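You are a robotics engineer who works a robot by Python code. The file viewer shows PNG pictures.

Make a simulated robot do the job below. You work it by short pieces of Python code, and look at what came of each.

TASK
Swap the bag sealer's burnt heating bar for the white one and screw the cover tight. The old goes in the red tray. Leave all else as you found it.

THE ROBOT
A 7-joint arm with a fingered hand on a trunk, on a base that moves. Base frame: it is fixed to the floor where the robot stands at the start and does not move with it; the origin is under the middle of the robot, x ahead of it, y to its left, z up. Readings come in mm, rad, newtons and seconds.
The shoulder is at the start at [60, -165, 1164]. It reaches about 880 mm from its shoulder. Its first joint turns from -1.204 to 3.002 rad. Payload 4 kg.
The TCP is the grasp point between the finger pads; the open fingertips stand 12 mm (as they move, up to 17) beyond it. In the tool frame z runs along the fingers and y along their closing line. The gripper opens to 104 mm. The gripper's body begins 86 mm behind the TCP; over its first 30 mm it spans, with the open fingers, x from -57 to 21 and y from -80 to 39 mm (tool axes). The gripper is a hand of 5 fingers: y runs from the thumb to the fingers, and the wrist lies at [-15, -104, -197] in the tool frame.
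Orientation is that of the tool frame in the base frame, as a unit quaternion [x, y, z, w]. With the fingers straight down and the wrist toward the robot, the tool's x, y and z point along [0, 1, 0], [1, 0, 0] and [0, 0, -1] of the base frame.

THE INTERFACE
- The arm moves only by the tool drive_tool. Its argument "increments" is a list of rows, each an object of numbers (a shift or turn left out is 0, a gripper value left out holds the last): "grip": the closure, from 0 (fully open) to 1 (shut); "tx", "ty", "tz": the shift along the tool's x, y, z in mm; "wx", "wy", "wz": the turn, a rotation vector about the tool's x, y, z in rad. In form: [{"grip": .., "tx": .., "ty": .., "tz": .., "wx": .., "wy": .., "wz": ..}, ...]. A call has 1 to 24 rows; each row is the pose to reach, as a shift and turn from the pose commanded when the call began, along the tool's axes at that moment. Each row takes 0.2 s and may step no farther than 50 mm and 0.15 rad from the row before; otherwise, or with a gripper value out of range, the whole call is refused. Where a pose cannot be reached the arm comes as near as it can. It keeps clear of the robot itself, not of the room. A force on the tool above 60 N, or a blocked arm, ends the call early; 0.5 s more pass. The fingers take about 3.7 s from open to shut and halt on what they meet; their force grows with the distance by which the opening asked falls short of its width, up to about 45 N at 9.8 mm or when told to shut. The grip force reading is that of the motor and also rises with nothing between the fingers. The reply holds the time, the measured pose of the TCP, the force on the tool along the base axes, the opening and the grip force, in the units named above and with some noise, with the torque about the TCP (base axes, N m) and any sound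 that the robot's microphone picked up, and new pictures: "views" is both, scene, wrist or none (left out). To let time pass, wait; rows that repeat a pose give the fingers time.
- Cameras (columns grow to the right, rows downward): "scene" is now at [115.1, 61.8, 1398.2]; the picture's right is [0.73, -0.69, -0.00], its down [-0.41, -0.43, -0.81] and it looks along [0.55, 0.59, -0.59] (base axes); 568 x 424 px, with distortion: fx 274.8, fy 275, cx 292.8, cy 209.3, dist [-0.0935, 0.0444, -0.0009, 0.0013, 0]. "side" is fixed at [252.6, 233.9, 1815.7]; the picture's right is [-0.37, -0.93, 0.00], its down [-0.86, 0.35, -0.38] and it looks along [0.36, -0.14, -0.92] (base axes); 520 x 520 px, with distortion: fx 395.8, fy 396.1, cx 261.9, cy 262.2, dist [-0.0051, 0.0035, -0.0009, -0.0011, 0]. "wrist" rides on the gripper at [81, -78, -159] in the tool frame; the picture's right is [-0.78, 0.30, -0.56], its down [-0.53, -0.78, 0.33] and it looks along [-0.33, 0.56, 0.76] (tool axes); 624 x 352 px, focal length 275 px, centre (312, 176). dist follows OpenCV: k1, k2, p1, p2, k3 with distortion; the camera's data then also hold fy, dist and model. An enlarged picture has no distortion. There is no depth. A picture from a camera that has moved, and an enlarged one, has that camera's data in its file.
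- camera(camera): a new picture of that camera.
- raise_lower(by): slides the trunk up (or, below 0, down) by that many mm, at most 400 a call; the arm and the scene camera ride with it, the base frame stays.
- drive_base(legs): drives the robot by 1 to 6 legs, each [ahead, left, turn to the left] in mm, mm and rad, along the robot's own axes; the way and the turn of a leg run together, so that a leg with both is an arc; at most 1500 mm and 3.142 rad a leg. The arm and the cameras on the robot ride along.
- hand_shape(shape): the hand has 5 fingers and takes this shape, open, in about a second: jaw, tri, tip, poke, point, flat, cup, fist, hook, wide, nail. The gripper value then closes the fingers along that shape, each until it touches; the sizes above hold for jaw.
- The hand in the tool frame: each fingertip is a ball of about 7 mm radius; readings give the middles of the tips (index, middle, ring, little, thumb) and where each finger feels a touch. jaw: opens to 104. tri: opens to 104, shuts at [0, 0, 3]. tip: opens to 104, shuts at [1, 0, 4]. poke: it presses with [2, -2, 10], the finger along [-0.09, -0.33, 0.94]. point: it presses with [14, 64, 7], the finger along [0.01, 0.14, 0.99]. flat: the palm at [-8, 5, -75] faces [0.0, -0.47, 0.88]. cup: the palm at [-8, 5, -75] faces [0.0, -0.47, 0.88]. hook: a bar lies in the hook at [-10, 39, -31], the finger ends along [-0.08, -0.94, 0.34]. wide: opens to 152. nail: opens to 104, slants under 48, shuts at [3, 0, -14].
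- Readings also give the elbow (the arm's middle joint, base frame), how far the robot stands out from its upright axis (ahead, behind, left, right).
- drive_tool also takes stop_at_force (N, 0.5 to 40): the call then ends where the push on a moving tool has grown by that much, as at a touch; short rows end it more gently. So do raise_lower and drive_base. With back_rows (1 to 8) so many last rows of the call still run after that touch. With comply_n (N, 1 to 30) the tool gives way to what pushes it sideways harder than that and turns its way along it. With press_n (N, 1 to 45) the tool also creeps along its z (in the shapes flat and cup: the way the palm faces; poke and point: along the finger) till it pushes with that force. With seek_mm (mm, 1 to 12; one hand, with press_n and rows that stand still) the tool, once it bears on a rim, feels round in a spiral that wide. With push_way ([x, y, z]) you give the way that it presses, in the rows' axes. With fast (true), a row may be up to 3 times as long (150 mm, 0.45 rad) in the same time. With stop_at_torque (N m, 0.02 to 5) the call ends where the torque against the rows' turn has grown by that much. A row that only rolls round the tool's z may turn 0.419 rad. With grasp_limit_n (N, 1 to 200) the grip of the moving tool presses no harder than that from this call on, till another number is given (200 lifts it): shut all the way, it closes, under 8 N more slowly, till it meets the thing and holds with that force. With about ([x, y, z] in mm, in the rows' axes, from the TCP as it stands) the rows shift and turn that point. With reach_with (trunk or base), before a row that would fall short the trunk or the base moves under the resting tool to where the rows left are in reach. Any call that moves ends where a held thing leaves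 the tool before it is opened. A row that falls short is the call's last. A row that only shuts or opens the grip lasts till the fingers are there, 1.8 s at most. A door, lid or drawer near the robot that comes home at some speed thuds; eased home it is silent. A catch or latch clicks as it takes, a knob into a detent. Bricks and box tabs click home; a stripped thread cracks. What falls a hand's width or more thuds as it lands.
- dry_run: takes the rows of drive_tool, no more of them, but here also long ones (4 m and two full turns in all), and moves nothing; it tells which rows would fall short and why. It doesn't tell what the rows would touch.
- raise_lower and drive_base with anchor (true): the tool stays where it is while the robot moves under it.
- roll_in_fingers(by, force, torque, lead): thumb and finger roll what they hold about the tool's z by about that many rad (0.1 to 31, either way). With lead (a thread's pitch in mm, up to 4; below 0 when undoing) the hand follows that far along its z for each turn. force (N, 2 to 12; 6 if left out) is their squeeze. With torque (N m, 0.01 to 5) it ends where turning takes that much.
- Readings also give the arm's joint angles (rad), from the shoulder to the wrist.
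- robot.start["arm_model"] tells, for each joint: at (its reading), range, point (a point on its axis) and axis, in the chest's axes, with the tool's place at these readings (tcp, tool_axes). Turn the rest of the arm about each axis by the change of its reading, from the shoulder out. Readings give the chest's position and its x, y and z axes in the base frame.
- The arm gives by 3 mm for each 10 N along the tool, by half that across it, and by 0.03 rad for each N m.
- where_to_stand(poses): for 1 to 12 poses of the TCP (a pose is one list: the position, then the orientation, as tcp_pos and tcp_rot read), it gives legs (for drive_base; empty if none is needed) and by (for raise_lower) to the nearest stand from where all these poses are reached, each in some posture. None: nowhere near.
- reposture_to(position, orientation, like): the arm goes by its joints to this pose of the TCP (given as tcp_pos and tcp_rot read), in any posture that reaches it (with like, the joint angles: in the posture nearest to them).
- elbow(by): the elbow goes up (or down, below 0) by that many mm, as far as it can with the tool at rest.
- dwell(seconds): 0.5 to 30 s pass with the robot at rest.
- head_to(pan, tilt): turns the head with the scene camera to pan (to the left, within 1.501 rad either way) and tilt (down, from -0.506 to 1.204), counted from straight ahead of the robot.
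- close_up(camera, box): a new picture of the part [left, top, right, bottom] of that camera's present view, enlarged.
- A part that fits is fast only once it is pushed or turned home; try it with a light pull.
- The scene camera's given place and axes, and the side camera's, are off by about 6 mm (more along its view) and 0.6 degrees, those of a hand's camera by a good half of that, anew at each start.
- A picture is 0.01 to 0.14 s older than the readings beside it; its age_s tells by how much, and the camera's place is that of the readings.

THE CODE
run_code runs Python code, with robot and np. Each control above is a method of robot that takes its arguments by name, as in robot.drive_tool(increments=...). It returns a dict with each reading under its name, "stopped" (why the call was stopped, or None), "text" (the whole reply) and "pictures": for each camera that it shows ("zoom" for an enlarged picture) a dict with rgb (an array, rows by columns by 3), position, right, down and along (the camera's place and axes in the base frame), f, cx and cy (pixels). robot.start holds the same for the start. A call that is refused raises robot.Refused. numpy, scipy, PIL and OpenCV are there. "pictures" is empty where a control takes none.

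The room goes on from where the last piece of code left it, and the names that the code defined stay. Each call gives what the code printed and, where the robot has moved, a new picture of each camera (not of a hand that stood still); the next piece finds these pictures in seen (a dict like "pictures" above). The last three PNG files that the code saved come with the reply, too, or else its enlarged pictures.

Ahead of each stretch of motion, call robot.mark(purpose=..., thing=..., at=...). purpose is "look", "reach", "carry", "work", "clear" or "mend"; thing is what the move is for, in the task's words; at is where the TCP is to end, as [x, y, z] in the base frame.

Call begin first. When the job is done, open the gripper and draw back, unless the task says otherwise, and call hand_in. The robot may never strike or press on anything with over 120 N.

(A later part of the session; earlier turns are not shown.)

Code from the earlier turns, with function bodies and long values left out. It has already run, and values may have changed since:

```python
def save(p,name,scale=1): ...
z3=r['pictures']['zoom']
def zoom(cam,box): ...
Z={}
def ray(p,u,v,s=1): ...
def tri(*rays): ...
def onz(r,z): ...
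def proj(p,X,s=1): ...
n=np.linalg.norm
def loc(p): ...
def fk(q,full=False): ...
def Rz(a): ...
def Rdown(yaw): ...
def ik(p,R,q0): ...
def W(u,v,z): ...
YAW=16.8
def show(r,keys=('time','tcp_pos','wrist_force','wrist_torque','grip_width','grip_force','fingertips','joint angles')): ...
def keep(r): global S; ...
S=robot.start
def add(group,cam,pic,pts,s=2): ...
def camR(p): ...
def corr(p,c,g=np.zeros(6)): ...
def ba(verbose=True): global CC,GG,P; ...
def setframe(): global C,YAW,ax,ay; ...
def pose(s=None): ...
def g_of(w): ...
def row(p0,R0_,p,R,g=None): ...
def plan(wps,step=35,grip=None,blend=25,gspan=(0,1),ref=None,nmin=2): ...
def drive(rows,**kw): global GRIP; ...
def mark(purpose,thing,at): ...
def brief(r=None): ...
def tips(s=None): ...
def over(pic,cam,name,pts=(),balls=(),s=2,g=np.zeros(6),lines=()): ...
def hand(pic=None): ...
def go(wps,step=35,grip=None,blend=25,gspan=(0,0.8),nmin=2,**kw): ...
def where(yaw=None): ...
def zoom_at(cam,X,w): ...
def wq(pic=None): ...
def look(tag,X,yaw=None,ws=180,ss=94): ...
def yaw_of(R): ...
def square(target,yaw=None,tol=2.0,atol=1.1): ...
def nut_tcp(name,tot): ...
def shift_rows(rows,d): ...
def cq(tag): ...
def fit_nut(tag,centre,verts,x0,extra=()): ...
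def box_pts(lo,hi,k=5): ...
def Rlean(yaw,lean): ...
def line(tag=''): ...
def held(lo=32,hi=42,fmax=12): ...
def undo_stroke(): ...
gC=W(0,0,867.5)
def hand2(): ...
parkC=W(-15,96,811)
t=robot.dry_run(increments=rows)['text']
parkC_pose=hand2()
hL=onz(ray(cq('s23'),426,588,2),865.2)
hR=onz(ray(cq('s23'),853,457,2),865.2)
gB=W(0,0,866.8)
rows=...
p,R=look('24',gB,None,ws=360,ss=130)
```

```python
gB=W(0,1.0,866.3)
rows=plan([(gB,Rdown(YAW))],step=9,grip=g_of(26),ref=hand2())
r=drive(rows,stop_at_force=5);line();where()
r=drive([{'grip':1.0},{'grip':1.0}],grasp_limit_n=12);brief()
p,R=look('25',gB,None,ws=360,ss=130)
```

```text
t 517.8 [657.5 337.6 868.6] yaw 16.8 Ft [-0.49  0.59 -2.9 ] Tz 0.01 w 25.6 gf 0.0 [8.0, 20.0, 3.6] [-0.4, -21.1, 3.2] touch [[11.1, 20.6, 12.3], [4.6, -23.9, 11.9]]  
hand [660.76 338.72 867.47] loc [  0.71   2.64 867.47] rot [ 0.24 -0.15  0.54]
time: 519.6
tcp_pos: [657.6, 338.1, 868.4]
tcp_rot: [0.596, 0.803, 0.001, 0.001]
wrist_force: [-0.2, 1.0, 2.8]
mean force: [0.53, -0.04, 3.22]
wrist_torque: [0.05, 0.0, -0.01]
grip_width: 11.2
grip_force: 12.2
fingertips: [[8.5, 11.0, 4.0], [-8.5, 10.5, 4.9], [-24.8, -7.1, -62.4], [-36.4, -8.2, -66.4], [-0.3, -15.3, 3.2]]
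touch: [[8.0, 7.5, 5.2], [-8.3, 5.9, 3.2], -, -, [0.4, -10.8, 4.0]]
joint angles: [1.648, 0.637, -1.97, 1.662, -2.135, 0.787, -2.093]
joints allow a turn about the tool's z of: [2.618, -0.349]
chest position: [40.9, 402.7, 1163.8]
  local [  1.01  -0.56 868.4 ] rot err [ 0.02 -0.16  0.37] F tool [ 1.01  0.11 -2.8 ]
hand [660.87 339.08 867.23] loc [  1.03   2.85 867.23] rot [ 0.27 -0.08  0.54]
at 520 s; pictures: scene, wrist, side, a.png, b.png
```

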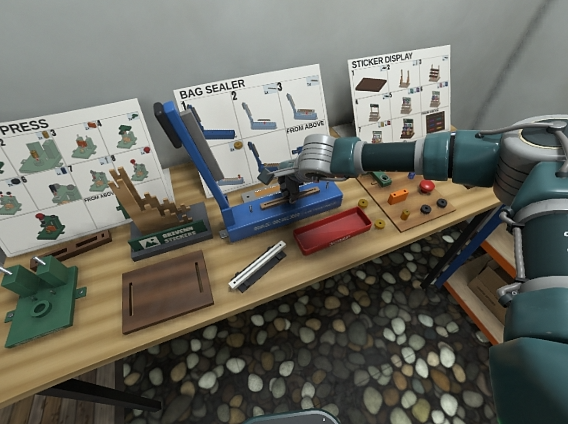

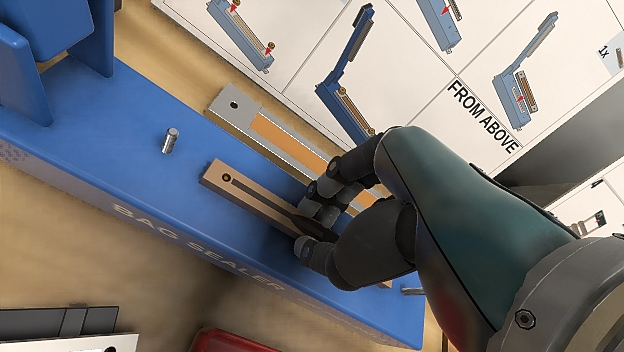

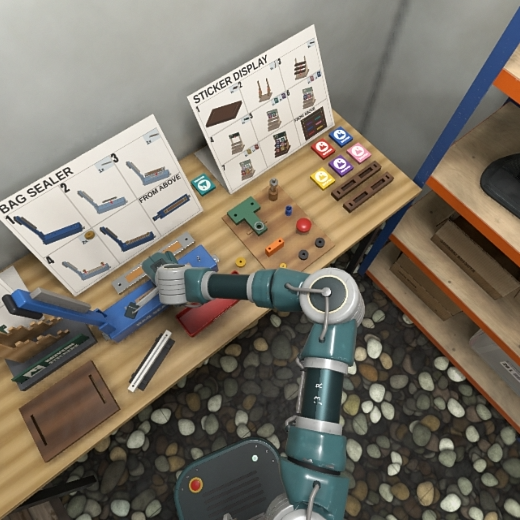

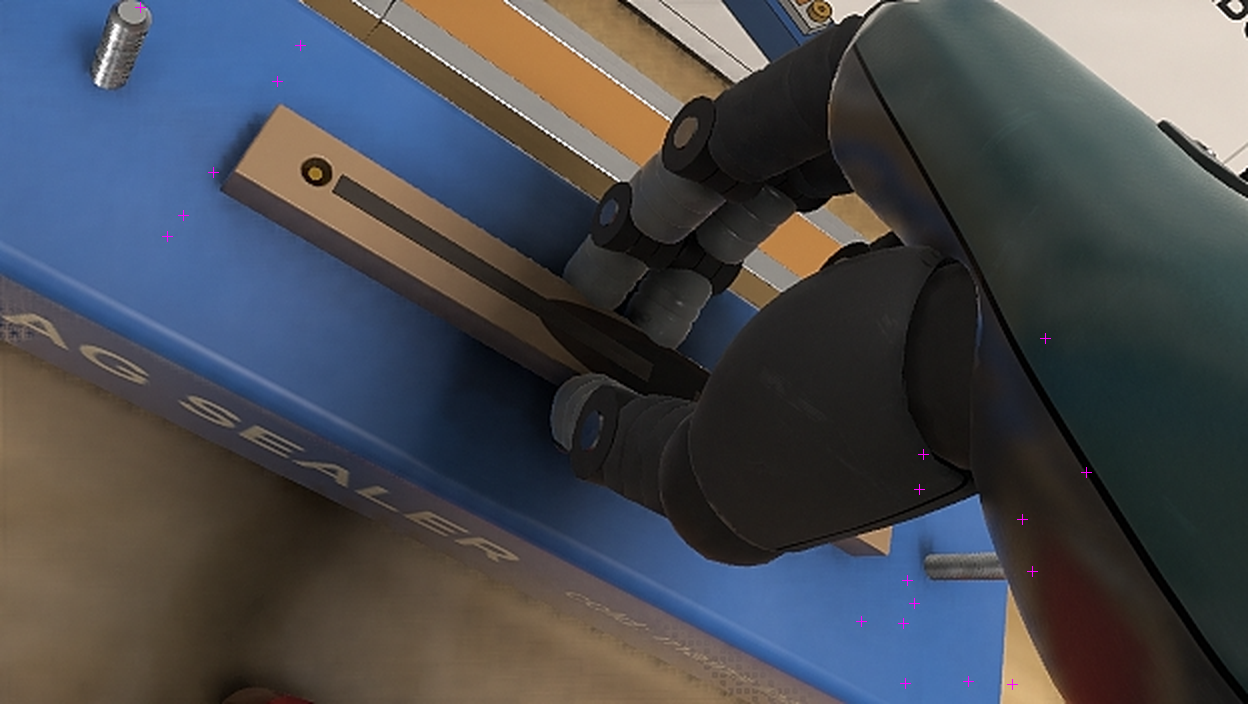

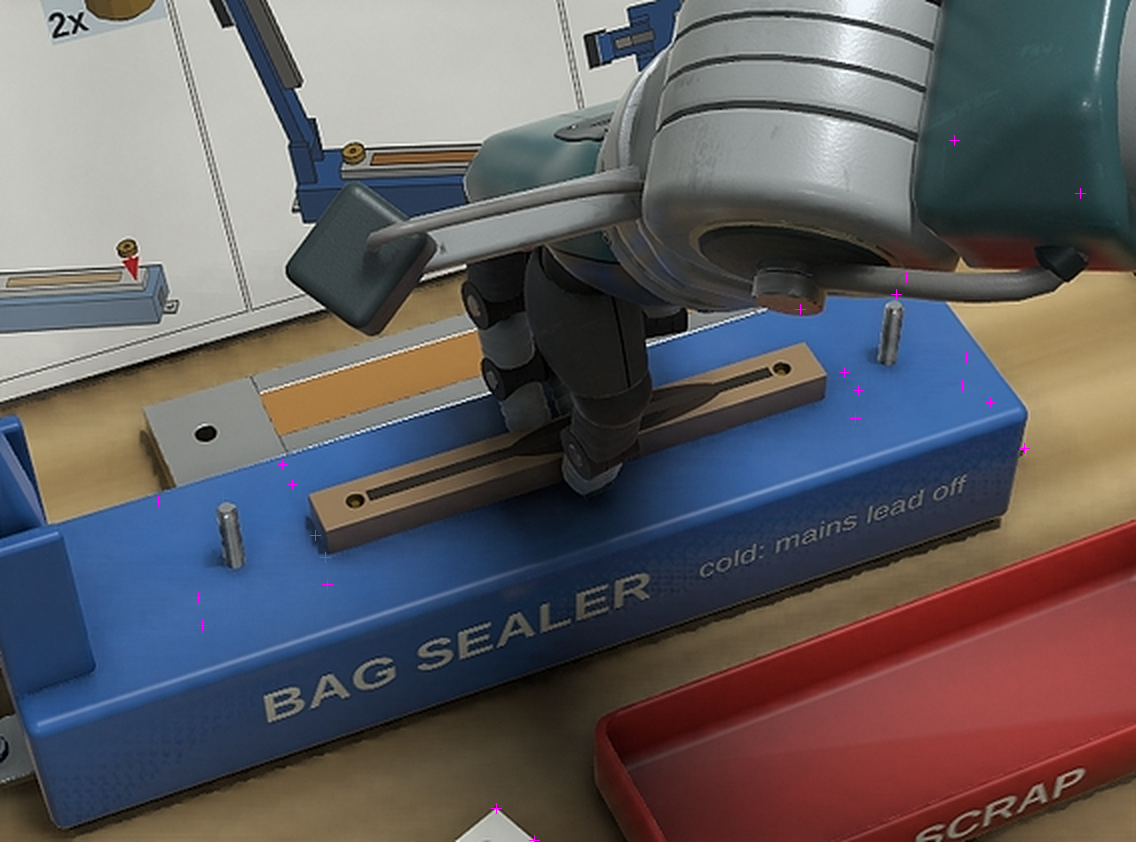

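```python
old_pose=hand2()
mark('carry','burnt heating bar',W(-68,-109,815))
r=drive([{'tz':-z} for z in (2,4,7,10,14,18)],stop_at_force=12);brief()
p,R=look('26',gB,None,ws=360,ss=130)
Z['s26t']=zoom_at('scene',W(-68,-109,815),94)
tr_l=[[W(u,v,826) for u,v in [(-165,-143),(28,-143),(28,-75),(-165,-75),(-165,-143)]]]
over(Z['s26t'],'scene','b.png',lines=tr_l);over(z3,'side','c.png',lines=tr_l)
```

```text
time: 521.3
tcp_pos: [659.4, 338.3, 883.8]
tcp_rot: [0.596, 0.803, 0.0, -0.001]
wrist_force: [-0.8, 0.4, -0.3]
wrist_torque: [-0.01, 0.02, -0.01]
grip_width: 10.8
grip_force: 11.7
fingertips: [[8.5, 11.0, 4.0], [-8.5, 10.5, 4.9], [-24.8, -4.0, -67.1], [-37.0, -5.9, -70.9], [-0.3, -15.3, 3.2]]
touch: [[9.2, 6.8, 4.3], [-8.7, 6.0, 4.1], -, -, [0.4, -10.0, 3.4]]
joint angles: [1.677, 0.644, -1.96, 1.672, -2.091, 0.808, -2.119]
joints allow a turn about the tool's z of: [2.618, -0.349]
chest position: [41.3, 402.6, 1163.8]
  local [  0.69   1.22 883.8 ] rot err [0.07 0.09 0.37] F tool [ 0.61 -0.65  0.3 ]
hand [661.42 337.83 882.35] loc [ -0.34   3.02 882.35] rot [0.04 0.15 0.41]
at 521 s; pictures: scene, wrist, side, a.png, b.png, c.png
```

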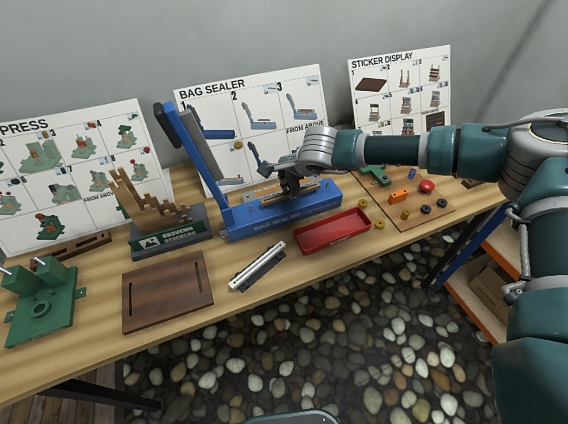

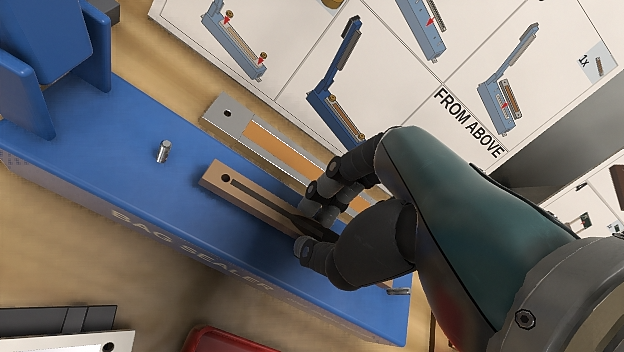

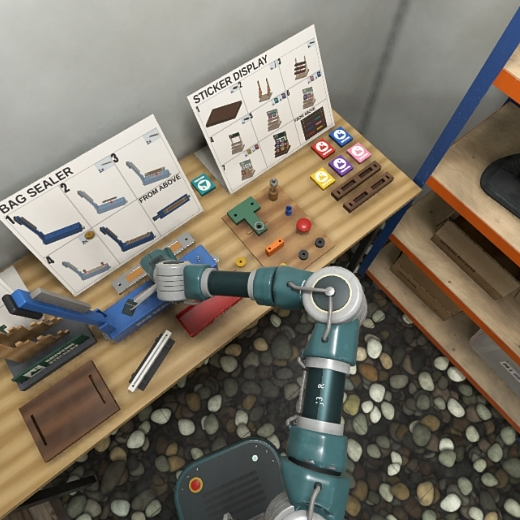

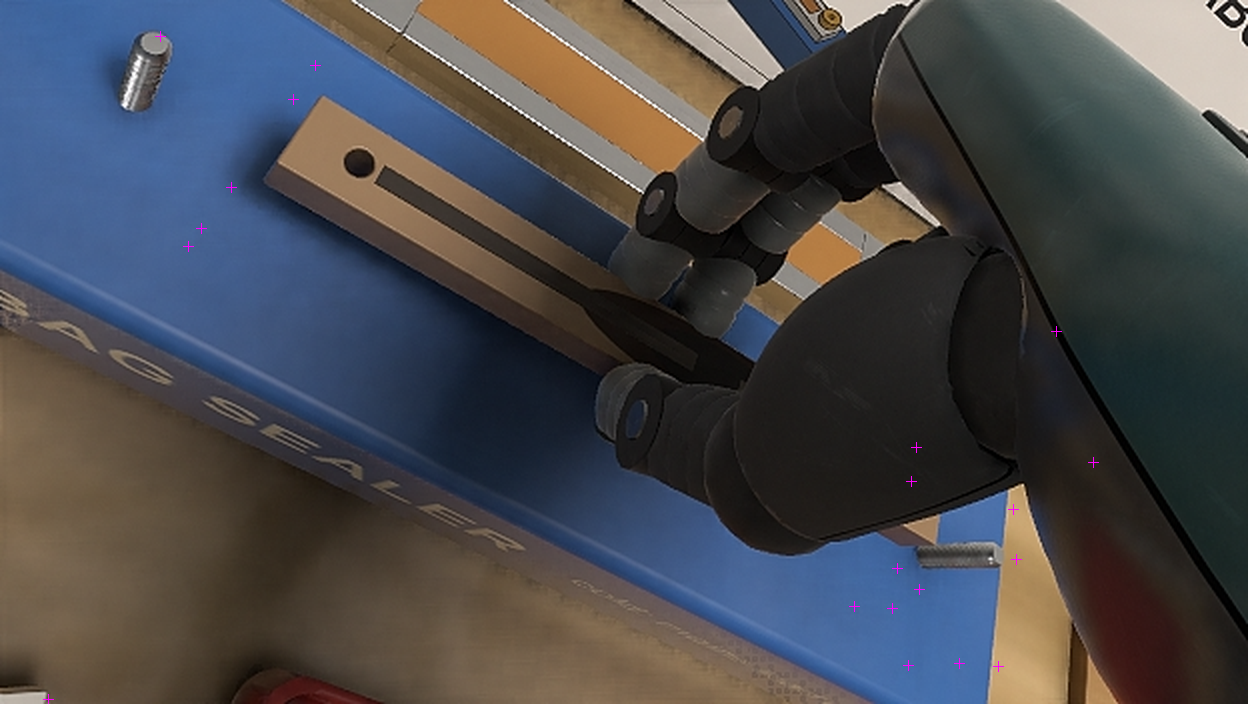

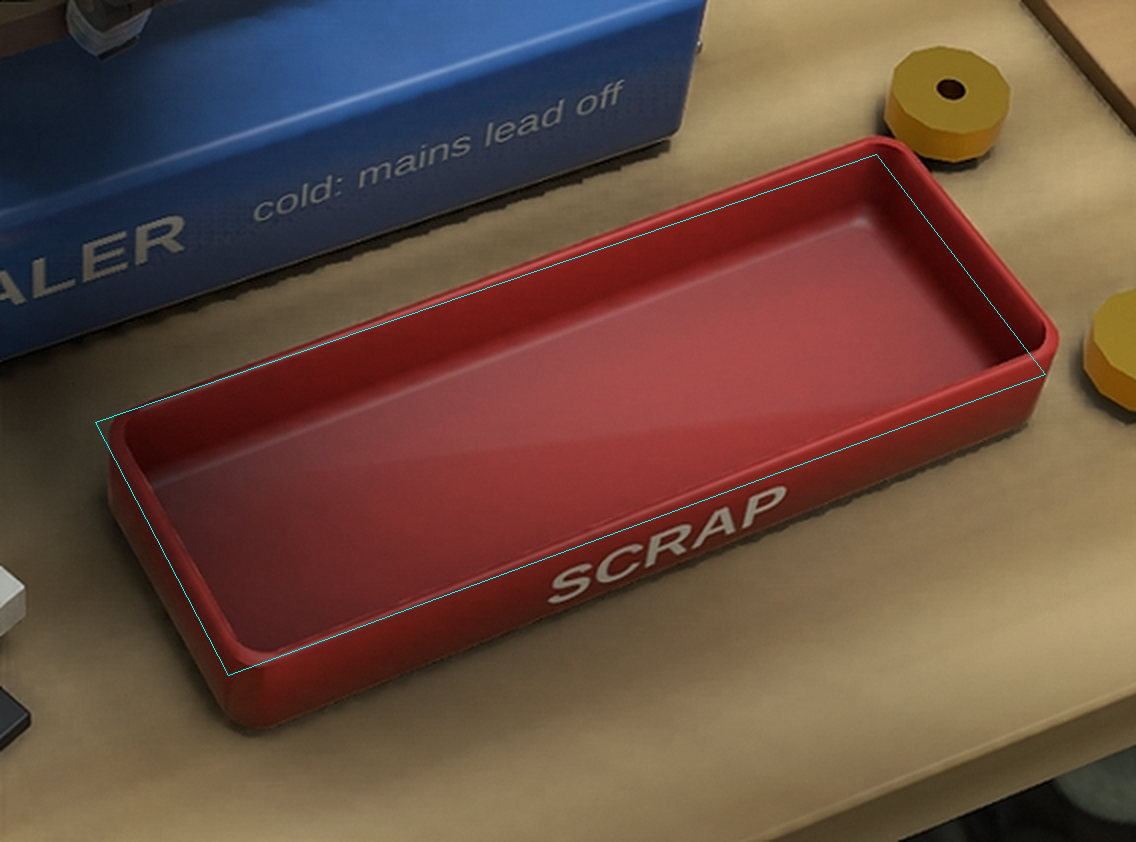

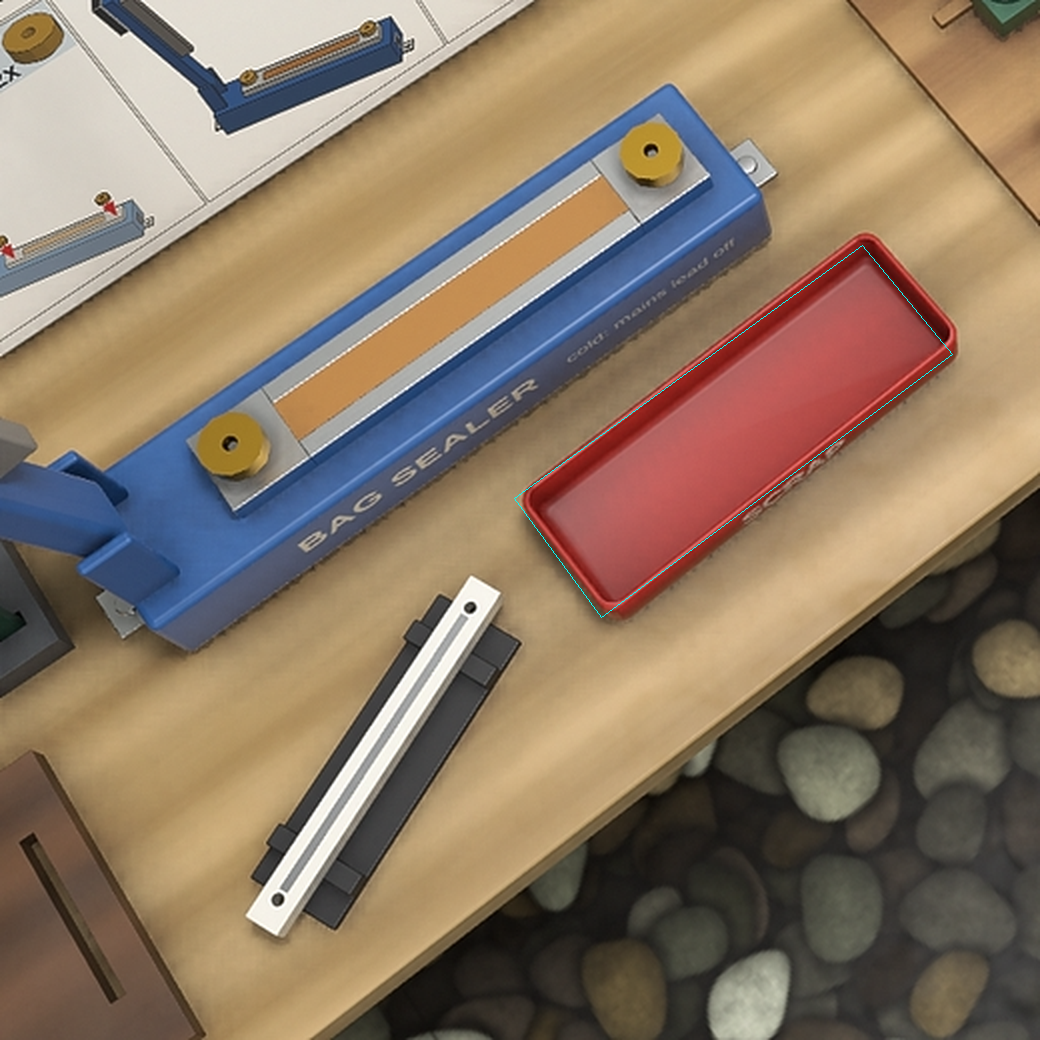

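```python
for tag,d in {'25':{'thIP':((592,428),(574,455)),'iDIP':((609,211),(491,379))},'24':{'thIP':((632,449),(587,429)),'iDIP':((673,160),(483,316))}}.items():
    p,R=hand(Z['w'+tag])
    for k,(a,b) in d.items():
        X,e=tri(ray(cq('w'+tag),*a,2),ray(cq('s'+tag),*b,2));print(tag,k,R.T@(X-p),e)
for tag,uvs in {'w25':[(556,444),(575,475),(600,482),(660,512)],'w24':[(596,455),(615,495),(640,503),(712,532)]}.items():
  for uv in uvs:
    o,d=ray(wq(Z[tag]),*uv,2);print(tag,uv,o+d*(8-o[0])/d[0],o+d*(0-o[0])/d[0])
qz=corr(z3,CC['side'])
for a,b in [((875,140),(865,236)),((1053,335),(955,340)),((250,665),(610,612)),((115,430),(525,497))]:
    X,e=tri(ray(cq('s26t'),*a,2),ray(qz,*b,2));print(loc(X),e)
print([loc(onz(ray(cq('s26t'),*uv,2),827)) for uv in [(520,267),(524,278),(690,490),(694,502)]])
```

```text
25 thIP [  8.25 -24.11 -12.63] [0.12, 0.12]
25 iDIP [15.72 22.43 -3.76] [0.17, 0.17]
24 thIP [  7.75 -30.23 -12.93] [0.28, 0.28]
24 iDIP [14.25 34.94 -1.72] [0.47, 0.47]
w25 (556, 444) [  8.   -25.52  -0.36] [  0.   -19.82  15.83]
w25 (575, 475) [  8.   -32.6  -11.39] [  0.   -27.63   3.68]
w25 (600, 482) [  8.   -34.67 -20.51] [  0.   -29.91  -6.37]
w25 (660, 512) [  8.   -40.94 -40.07] [  0.   -36.82 -27.93]
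w24 (596, 455) [  8.   -30.15  -0.19] [  0.   -24.93  16.01]
w24 (615, 495) [  8.   -38.51 -12.17] [  0.   -34.14   2.82]
w24 (640, 503) [  8.   -40.43 -21.18] [  0.   -36.25  -7.11]
w24 (712, 532) [  8.   -45.89 -43.2 ] [  0.   -42.27 -31.38]
[-168.72  -70.51  824.18] [0.83, 0.83]
[-168.49 -139.35  832.96] [0.89, 0.89]
[  23.81 -143.85  828.48] [0.05, 0.05]
[ 24.08 -76.25 822.75] [0.17, 0.17]
[array([-74.44, -73.23, 827.  ]), array([-73.79, -76.34, 827.  ]), array([ -78.96, -140.16,  827.  ]), array([ -78.21, -143.14,  827.  ])]
at 521 s; pictures: none, as the robot has not moved
```

```python
trayP=W(-72.5,-104.3,814)
mark('carry','burnt heating bar',trayP)
p,R=hand2()
rows=plan([(p+[0,0,18],None),(W(-60,-98,892),Rdown(YAW+1.2)),(trayP+[0,0,50],None),(trayP+[0,0,22],None)],step=30,blend=25,ref=(p,R))
r=drive(rows);line();where();print(loc(hand2()[0]))
Z['s27p']=zoom_at('scene',W(0,0,862),94);Z['si27p']=zoom_at('side',W(20,0,862),110)
p,R=look('27',trayP+[0,0,15],None,ws=330,ss=94)
save(Z['si27p'],'c.png',2)
```

```text
t 523.5 [575.1 235.7 834.6] yaw 17.2 Ft [0.22 0.28 1.  ] Tz 0.01 w 10.8 gf 11.9 [8.5, 11.0, 4.0] [-0.3, -15.3, 3.2] touch [[9.1, 5.7, 3.7], [0.2, -10.3, 3.1]]  
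hand [576.71 236.21 833.82] loc [ -73.78 -107.02  833.82] rot [0.19 0.19 0.84]
[ -73.8  -107.86  834.21]
hand [576.71 236.21 833.82] loc [ -73.78 -107.02  833.82] rot [0.19 0.19 0.84]
at 524 s; pictures: scene, wrist, side, a.png, b.png, c.png
```

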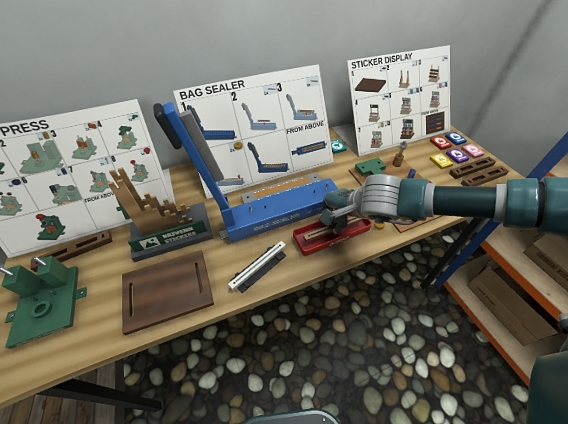

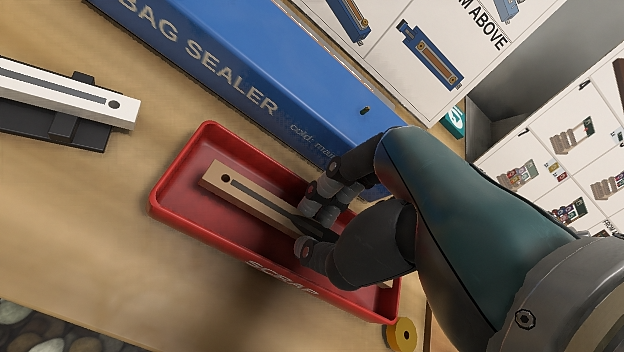

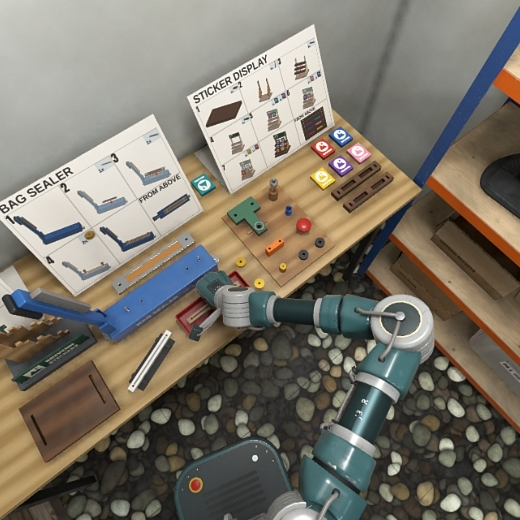

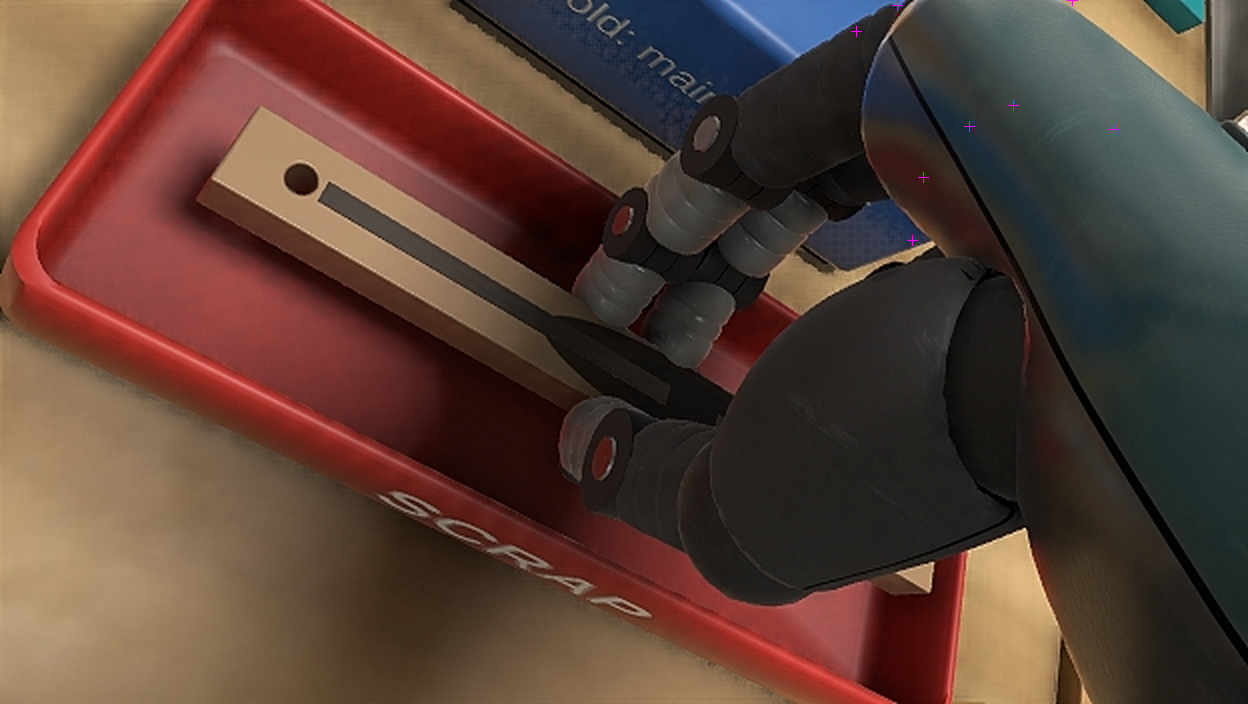

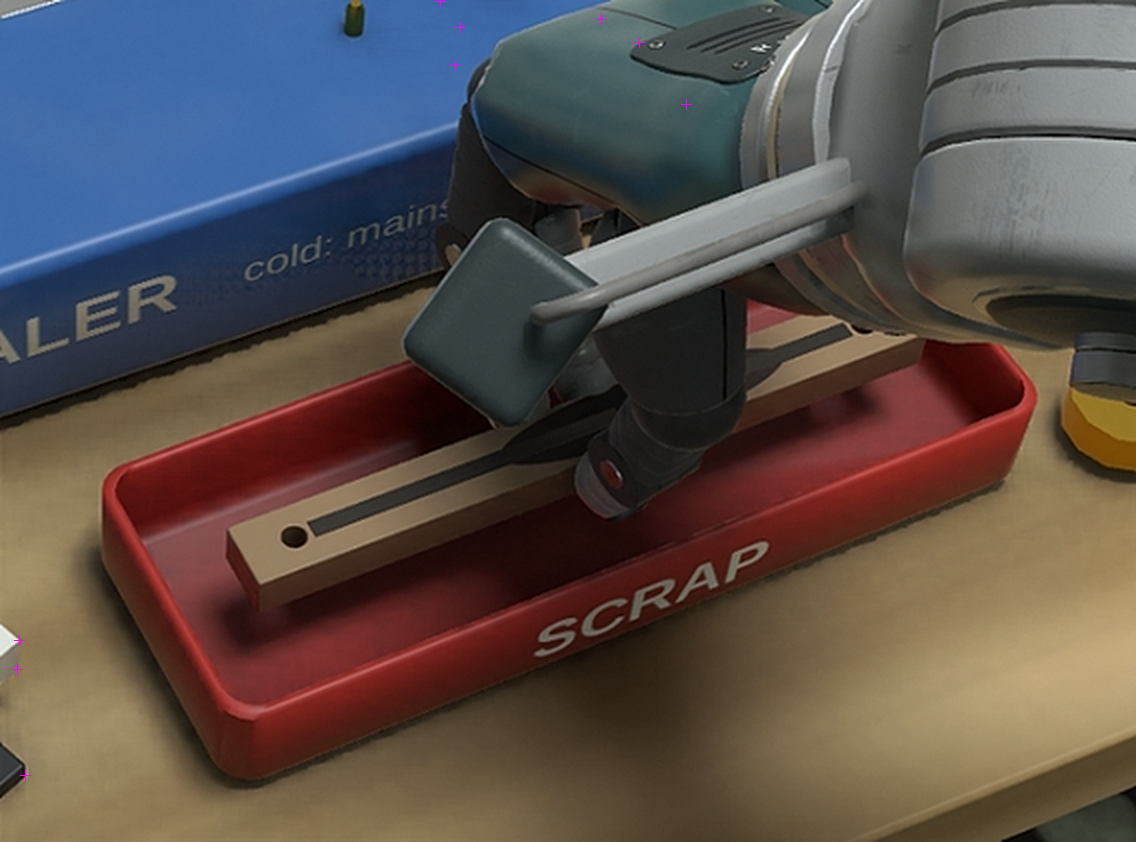

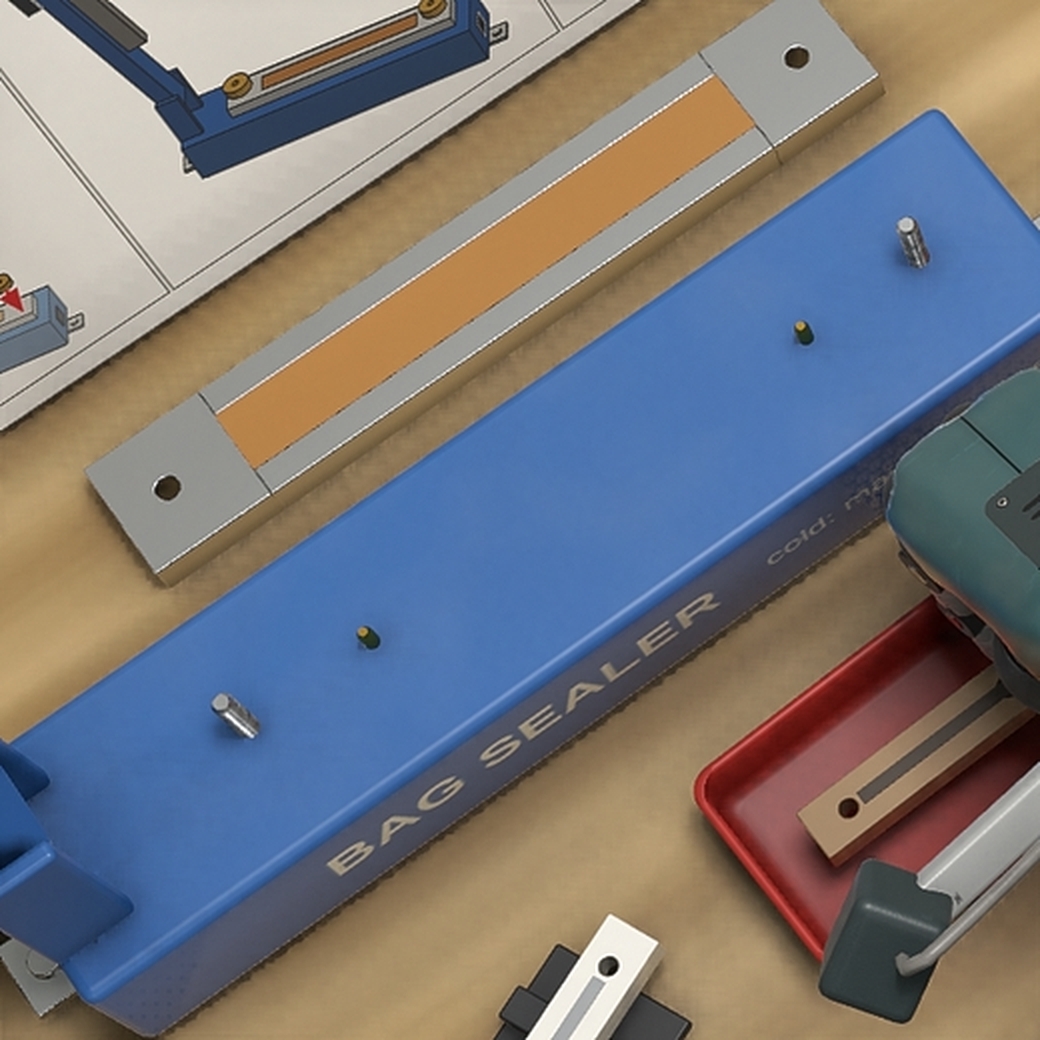

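```python
print([onz(ray(wq(Z['w27']),*uv,2),7.5) for uv in [(500,513),(560,155),(38,250),(964,600)]])
zs=(5,10,14,17,19,20.5,22,23.5)
r=drive([{'tz':z,'ty':min(3,z*0.4),'tx':min(1,z*0.1)} for z in zs],stop_at_force=2);brief()
p,R=look('28',trayP,None,ws=330,ss=94)
```

```text
[array([ 13.26, -34.26,   7.5 ]), array([28.75, 34.31,  7.5 ]), array([ 96.65, -31.18,   7.5 ]), array([-99.72,  -4.64,   7.5 ])]
time: 524.7
tcp_pos: [577.9, 235.7, 830.4]
tcp_rot: [0.594, 0.805, 0.001, -0.001]
wrist_force: [-0.1, -0.8, 0.1]
wrist_torque: [-0.01, -0.01, -0.01]
grip_width: 10.0
grip_force: 11.7
fingertips: [[7.8, 11.4, 4.1], [-9.4, 11.0, 3.9], [-24.8, -4.0, -67.1], [-37.0, -5.9, -70.9], [-1.2, -15.0, 2.5]]
touch: [[8.4, 6.8, 4.2], [-8.8, 6.8, 3.7], -, -, [0.3, -9.5, 3.1]]
joint angles: [1.6, 0.988, -2.039, 1.93, -2.332, 0.714, -2.091]
joints allow a turn about the tool's z of: [5.76, -0.349]
chest position: [40.4, 401.1, 1164.4]
stopped in row 3: the force on the tool changed by as much as was asked; the commanded pose now lies on the row's line, as far along as the tool got
  local [ -74.61 -106.02  830.4 ] rot err [0.16 0.02 0.69] F tool [-0.73 -0.33 -0.1 ]
hand [580.66 238.06 828.87] loc [ -73.13 -102.7   828.87] rot [0.22 0.1  0.83]
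at 525 s; pictures: scene, wrist, side, a.png, b.png
```

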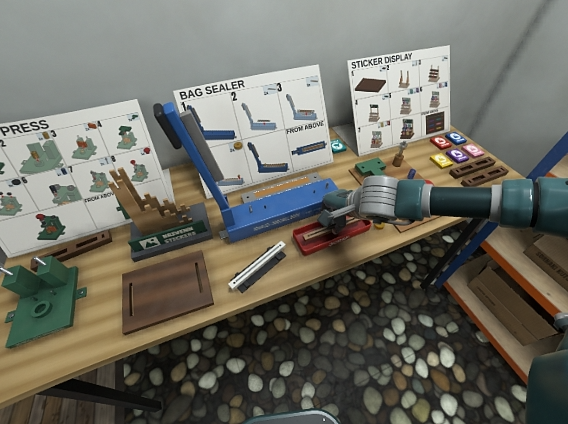

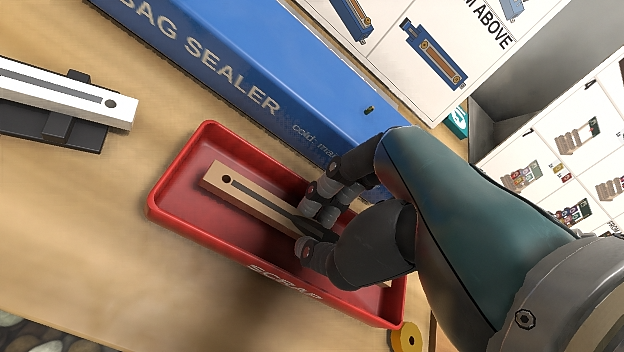

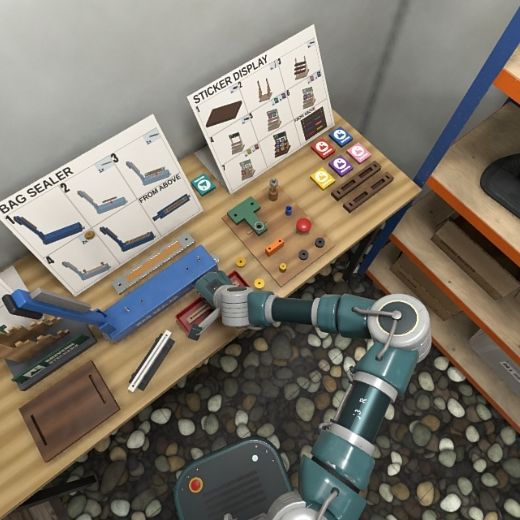

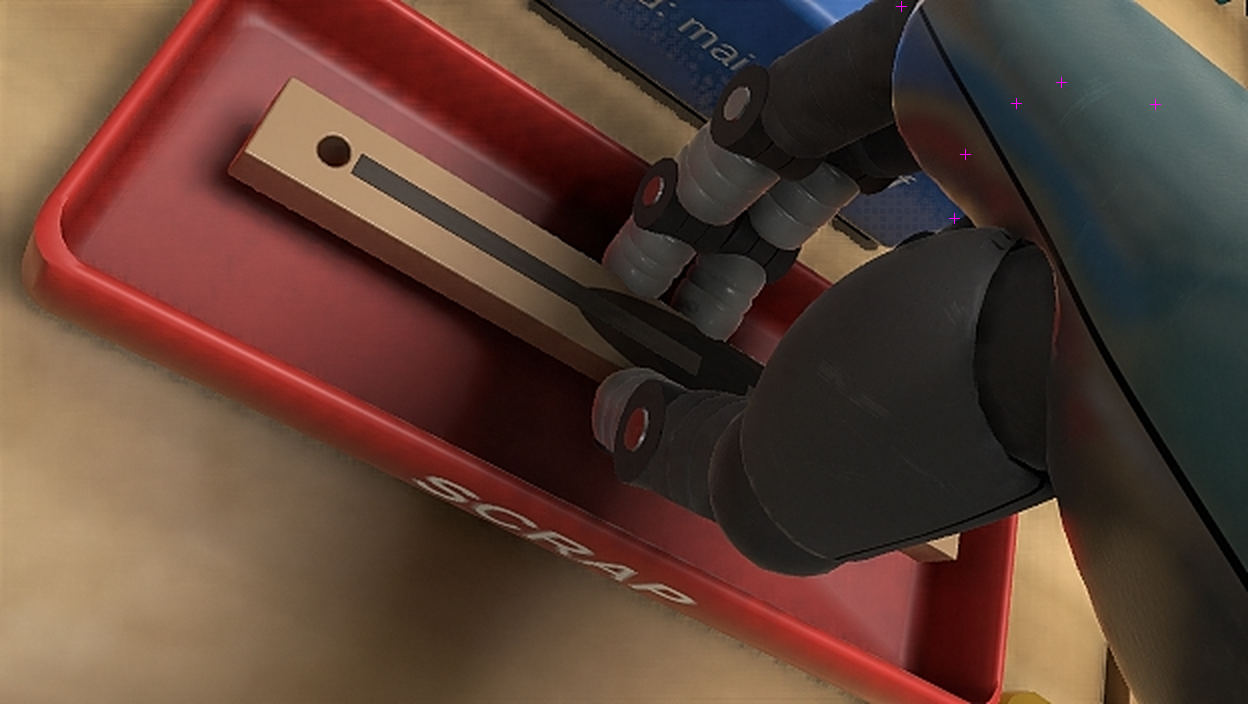

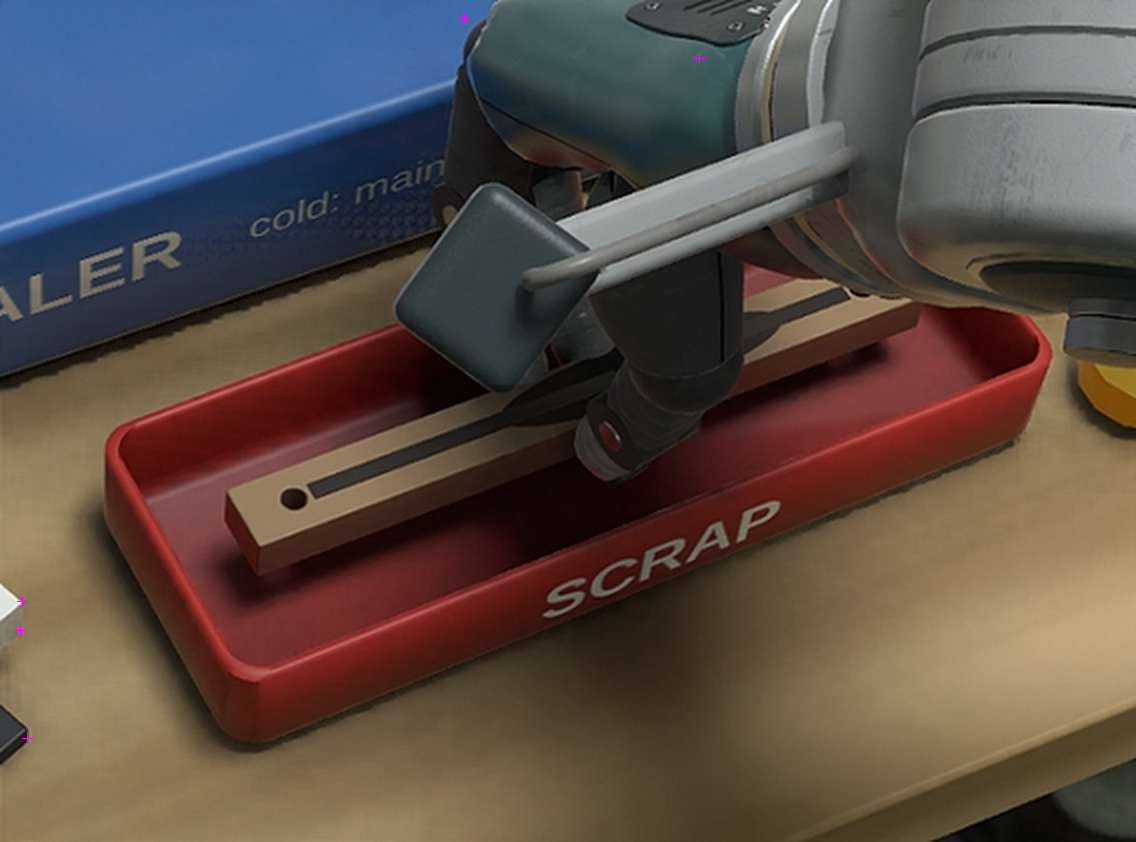

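```python
r=drive([{'tz':z} for z in (4,8,11,13.5,15,16.5,18,19.5)],stop_at_force=3.5);brief()
p,R=look('29',trayP,None,ws=330,ss=94)
```

```text
time: 525.6
tcp_pos: [578.2, 236.2, 830.0]
tcp_rot: [0.592, 0.806, 0.0, -0.002]
wrist_force: [0.1, 0.5, -1.1]
wrist_torque: [-0.02, -0.02, 0.03]
grip_width: 10.0
grip_force: 12.5
fingertips: [[7.8, 11.4, 4.1], [-9.4, 11.0, 3.9], [-24.8, -4.0, -67.1], [-37.0, -5.9, -70.9], [-1.2, -15.0, 2.5]]
touch: [[7.6, 5.6, 4.2], [-9.4, 7.2, 3.5], -, -, [0.2, -10.1, 3.5]]
joint angles: [1.597, 0.986, -2.037, 1.929, -2.332, 0.716, -2.091]
joints allow a turn about the tool's z of: [5.76, -0.349]
chest position: [40.5, 401.2, 1164.4]
stopped in row 2: the force on the tool changed by as much as was asked; the commanded pose now lies on the row's line, as far along as the tool got
  local [ -74.21 -105.59  830.  ] rot err [0.14 0.18 0.94] F tool [0.44 0.25 1.1 ]
hand [580.86 238.46 828.4 ] loc [ -72.79 -102.4   828.4 ] rot [0.21 0.14 0.84]
at 526 s; pictures: scene, wrist, side, a.png, b.png
```

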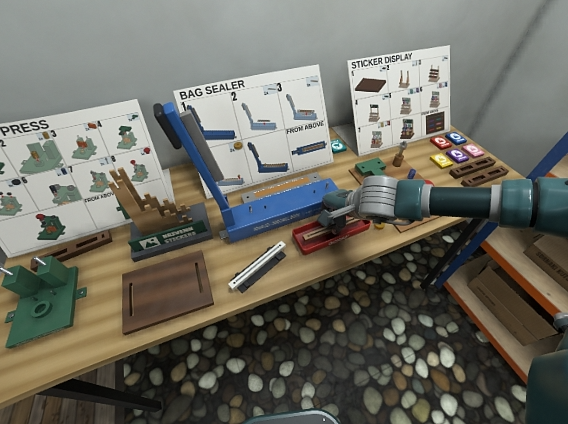

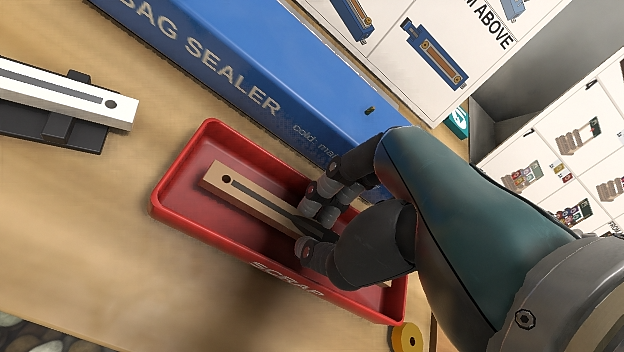

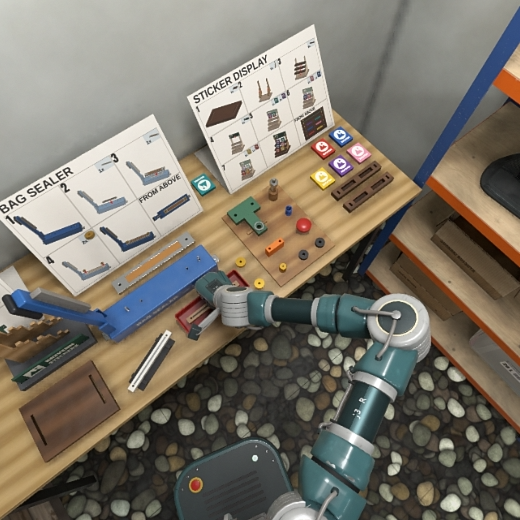

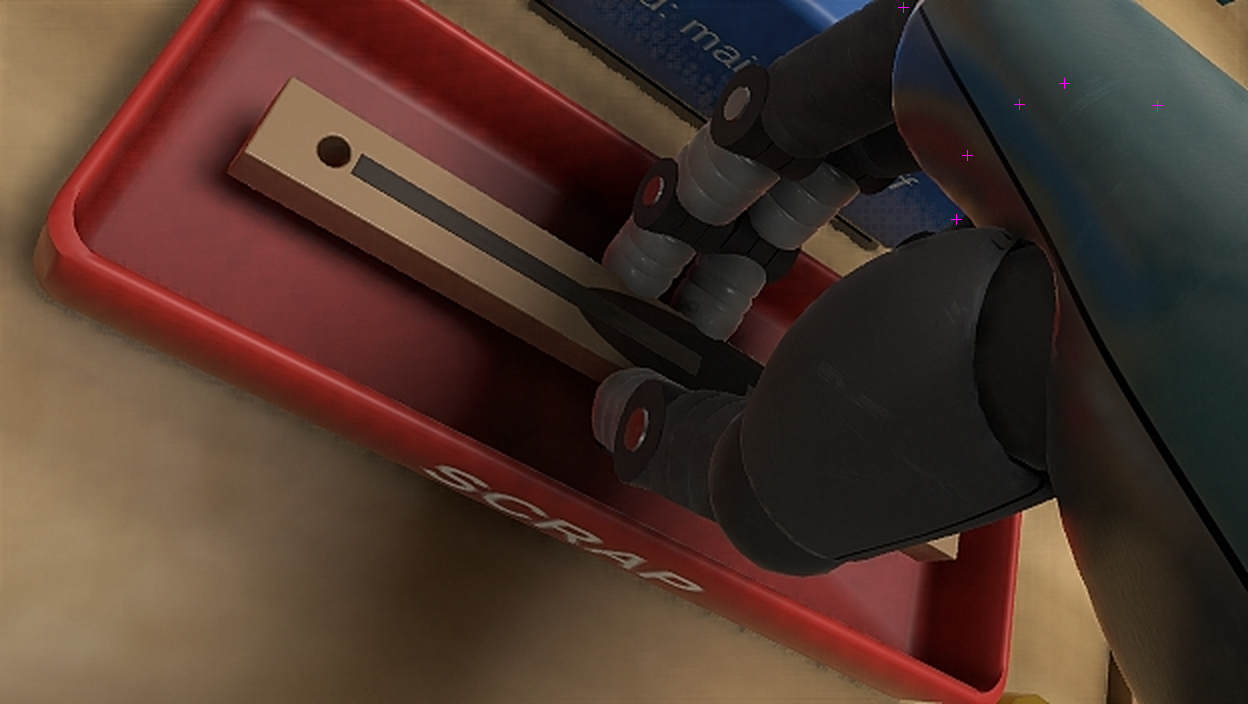

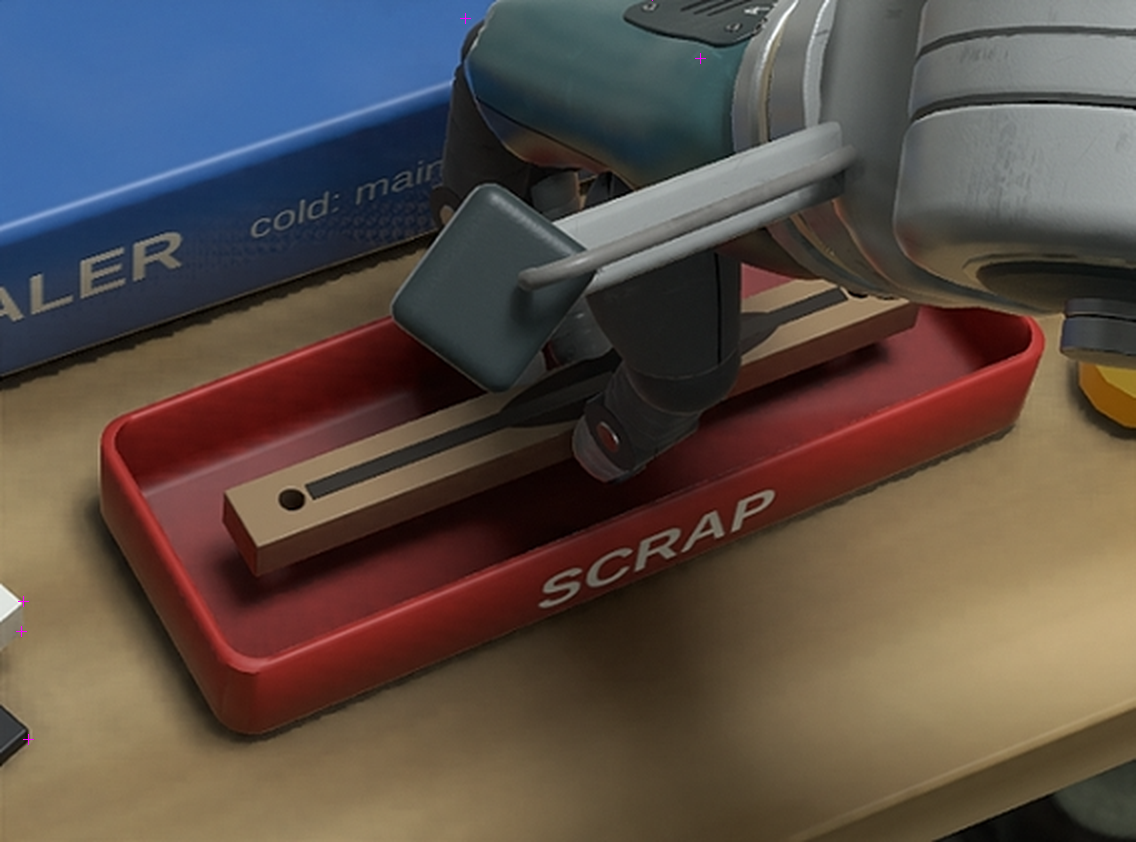

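```python
p,R=hand2()
mark('carry','burnt heating bar',p+R@np.array([0,-5,5]))
r=drive([{'ty':-3,'tz':0.5},{'ty':-5,'tz':2.5},{'ty':-5,'tz':5}],stop_at_force=3.5);line();where()
mark('clear','burnt heating bar',p+[0,0,40])
r=drive([{'grip':g_of(20.5)}]);brief()
p,R=look('30',trayP,None,ws=330,ss=94)
```

```text
t 526.6 [573.6 236.5 825.4] yaw 17.4 Ft [-0.2  -0.38 -0.2 ] Tz -0.03 w 10.0 gf 12.5 [7.8, 11.4, 4.1] [-1.2, -15.0, 2.5] touch [[7.9, 6.8, 4.0], [1.2, -10.0, 2.8]]  
hand [575.52 237.8  824.41] loc [ -71.91 -107.7   824.41] rot [0.22 0.07 0.91]
time: 528.2
tcp_pos: [573.9, 236.7, 825.7]
tcp_rot: [0.593, 0.805, 0.001, -0.002]
wrist_force: [-1.0, 0.1, 1.9]
mean force: [0.21, 0.0, 0.48]
wrist_torque: [0.01, -0.01, 0.03]
grip_width: 19.8
grip_force: 0.1
fingertips: [[9.0, 16.1, 4.8], [-9.2, 14.3, 3.9], [-24.8, -4.0, -67.1], [-37.0, -5.9, -70.9], [-0.7, -17.8, 2.4]]
touch: [-, [-8.0, 36.1, -3.4], -, -, [-0.8, -29.0, -2.7]]
joint angles: [1.585, 0.995, -2.037, 1.941, -2.353, 0.716, -2.079]
joints allow a turn about the tool's z of: [5.76, -0.349]
chest position: [40.2, 401.2, 1164.5]
  local [ -72.51 -109.57  825.7 ] rot err [0.23 0.12 0.78] F tool [ 0.4  -0.93 -1.9 ]
hand [575.71 237.99 824.72] loc [ -71.79 -107.46  824.72] rot [0.22 0.07 0.9 ]
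at 528 s; pictures: scene, wrist, side, a.png, b.png
```

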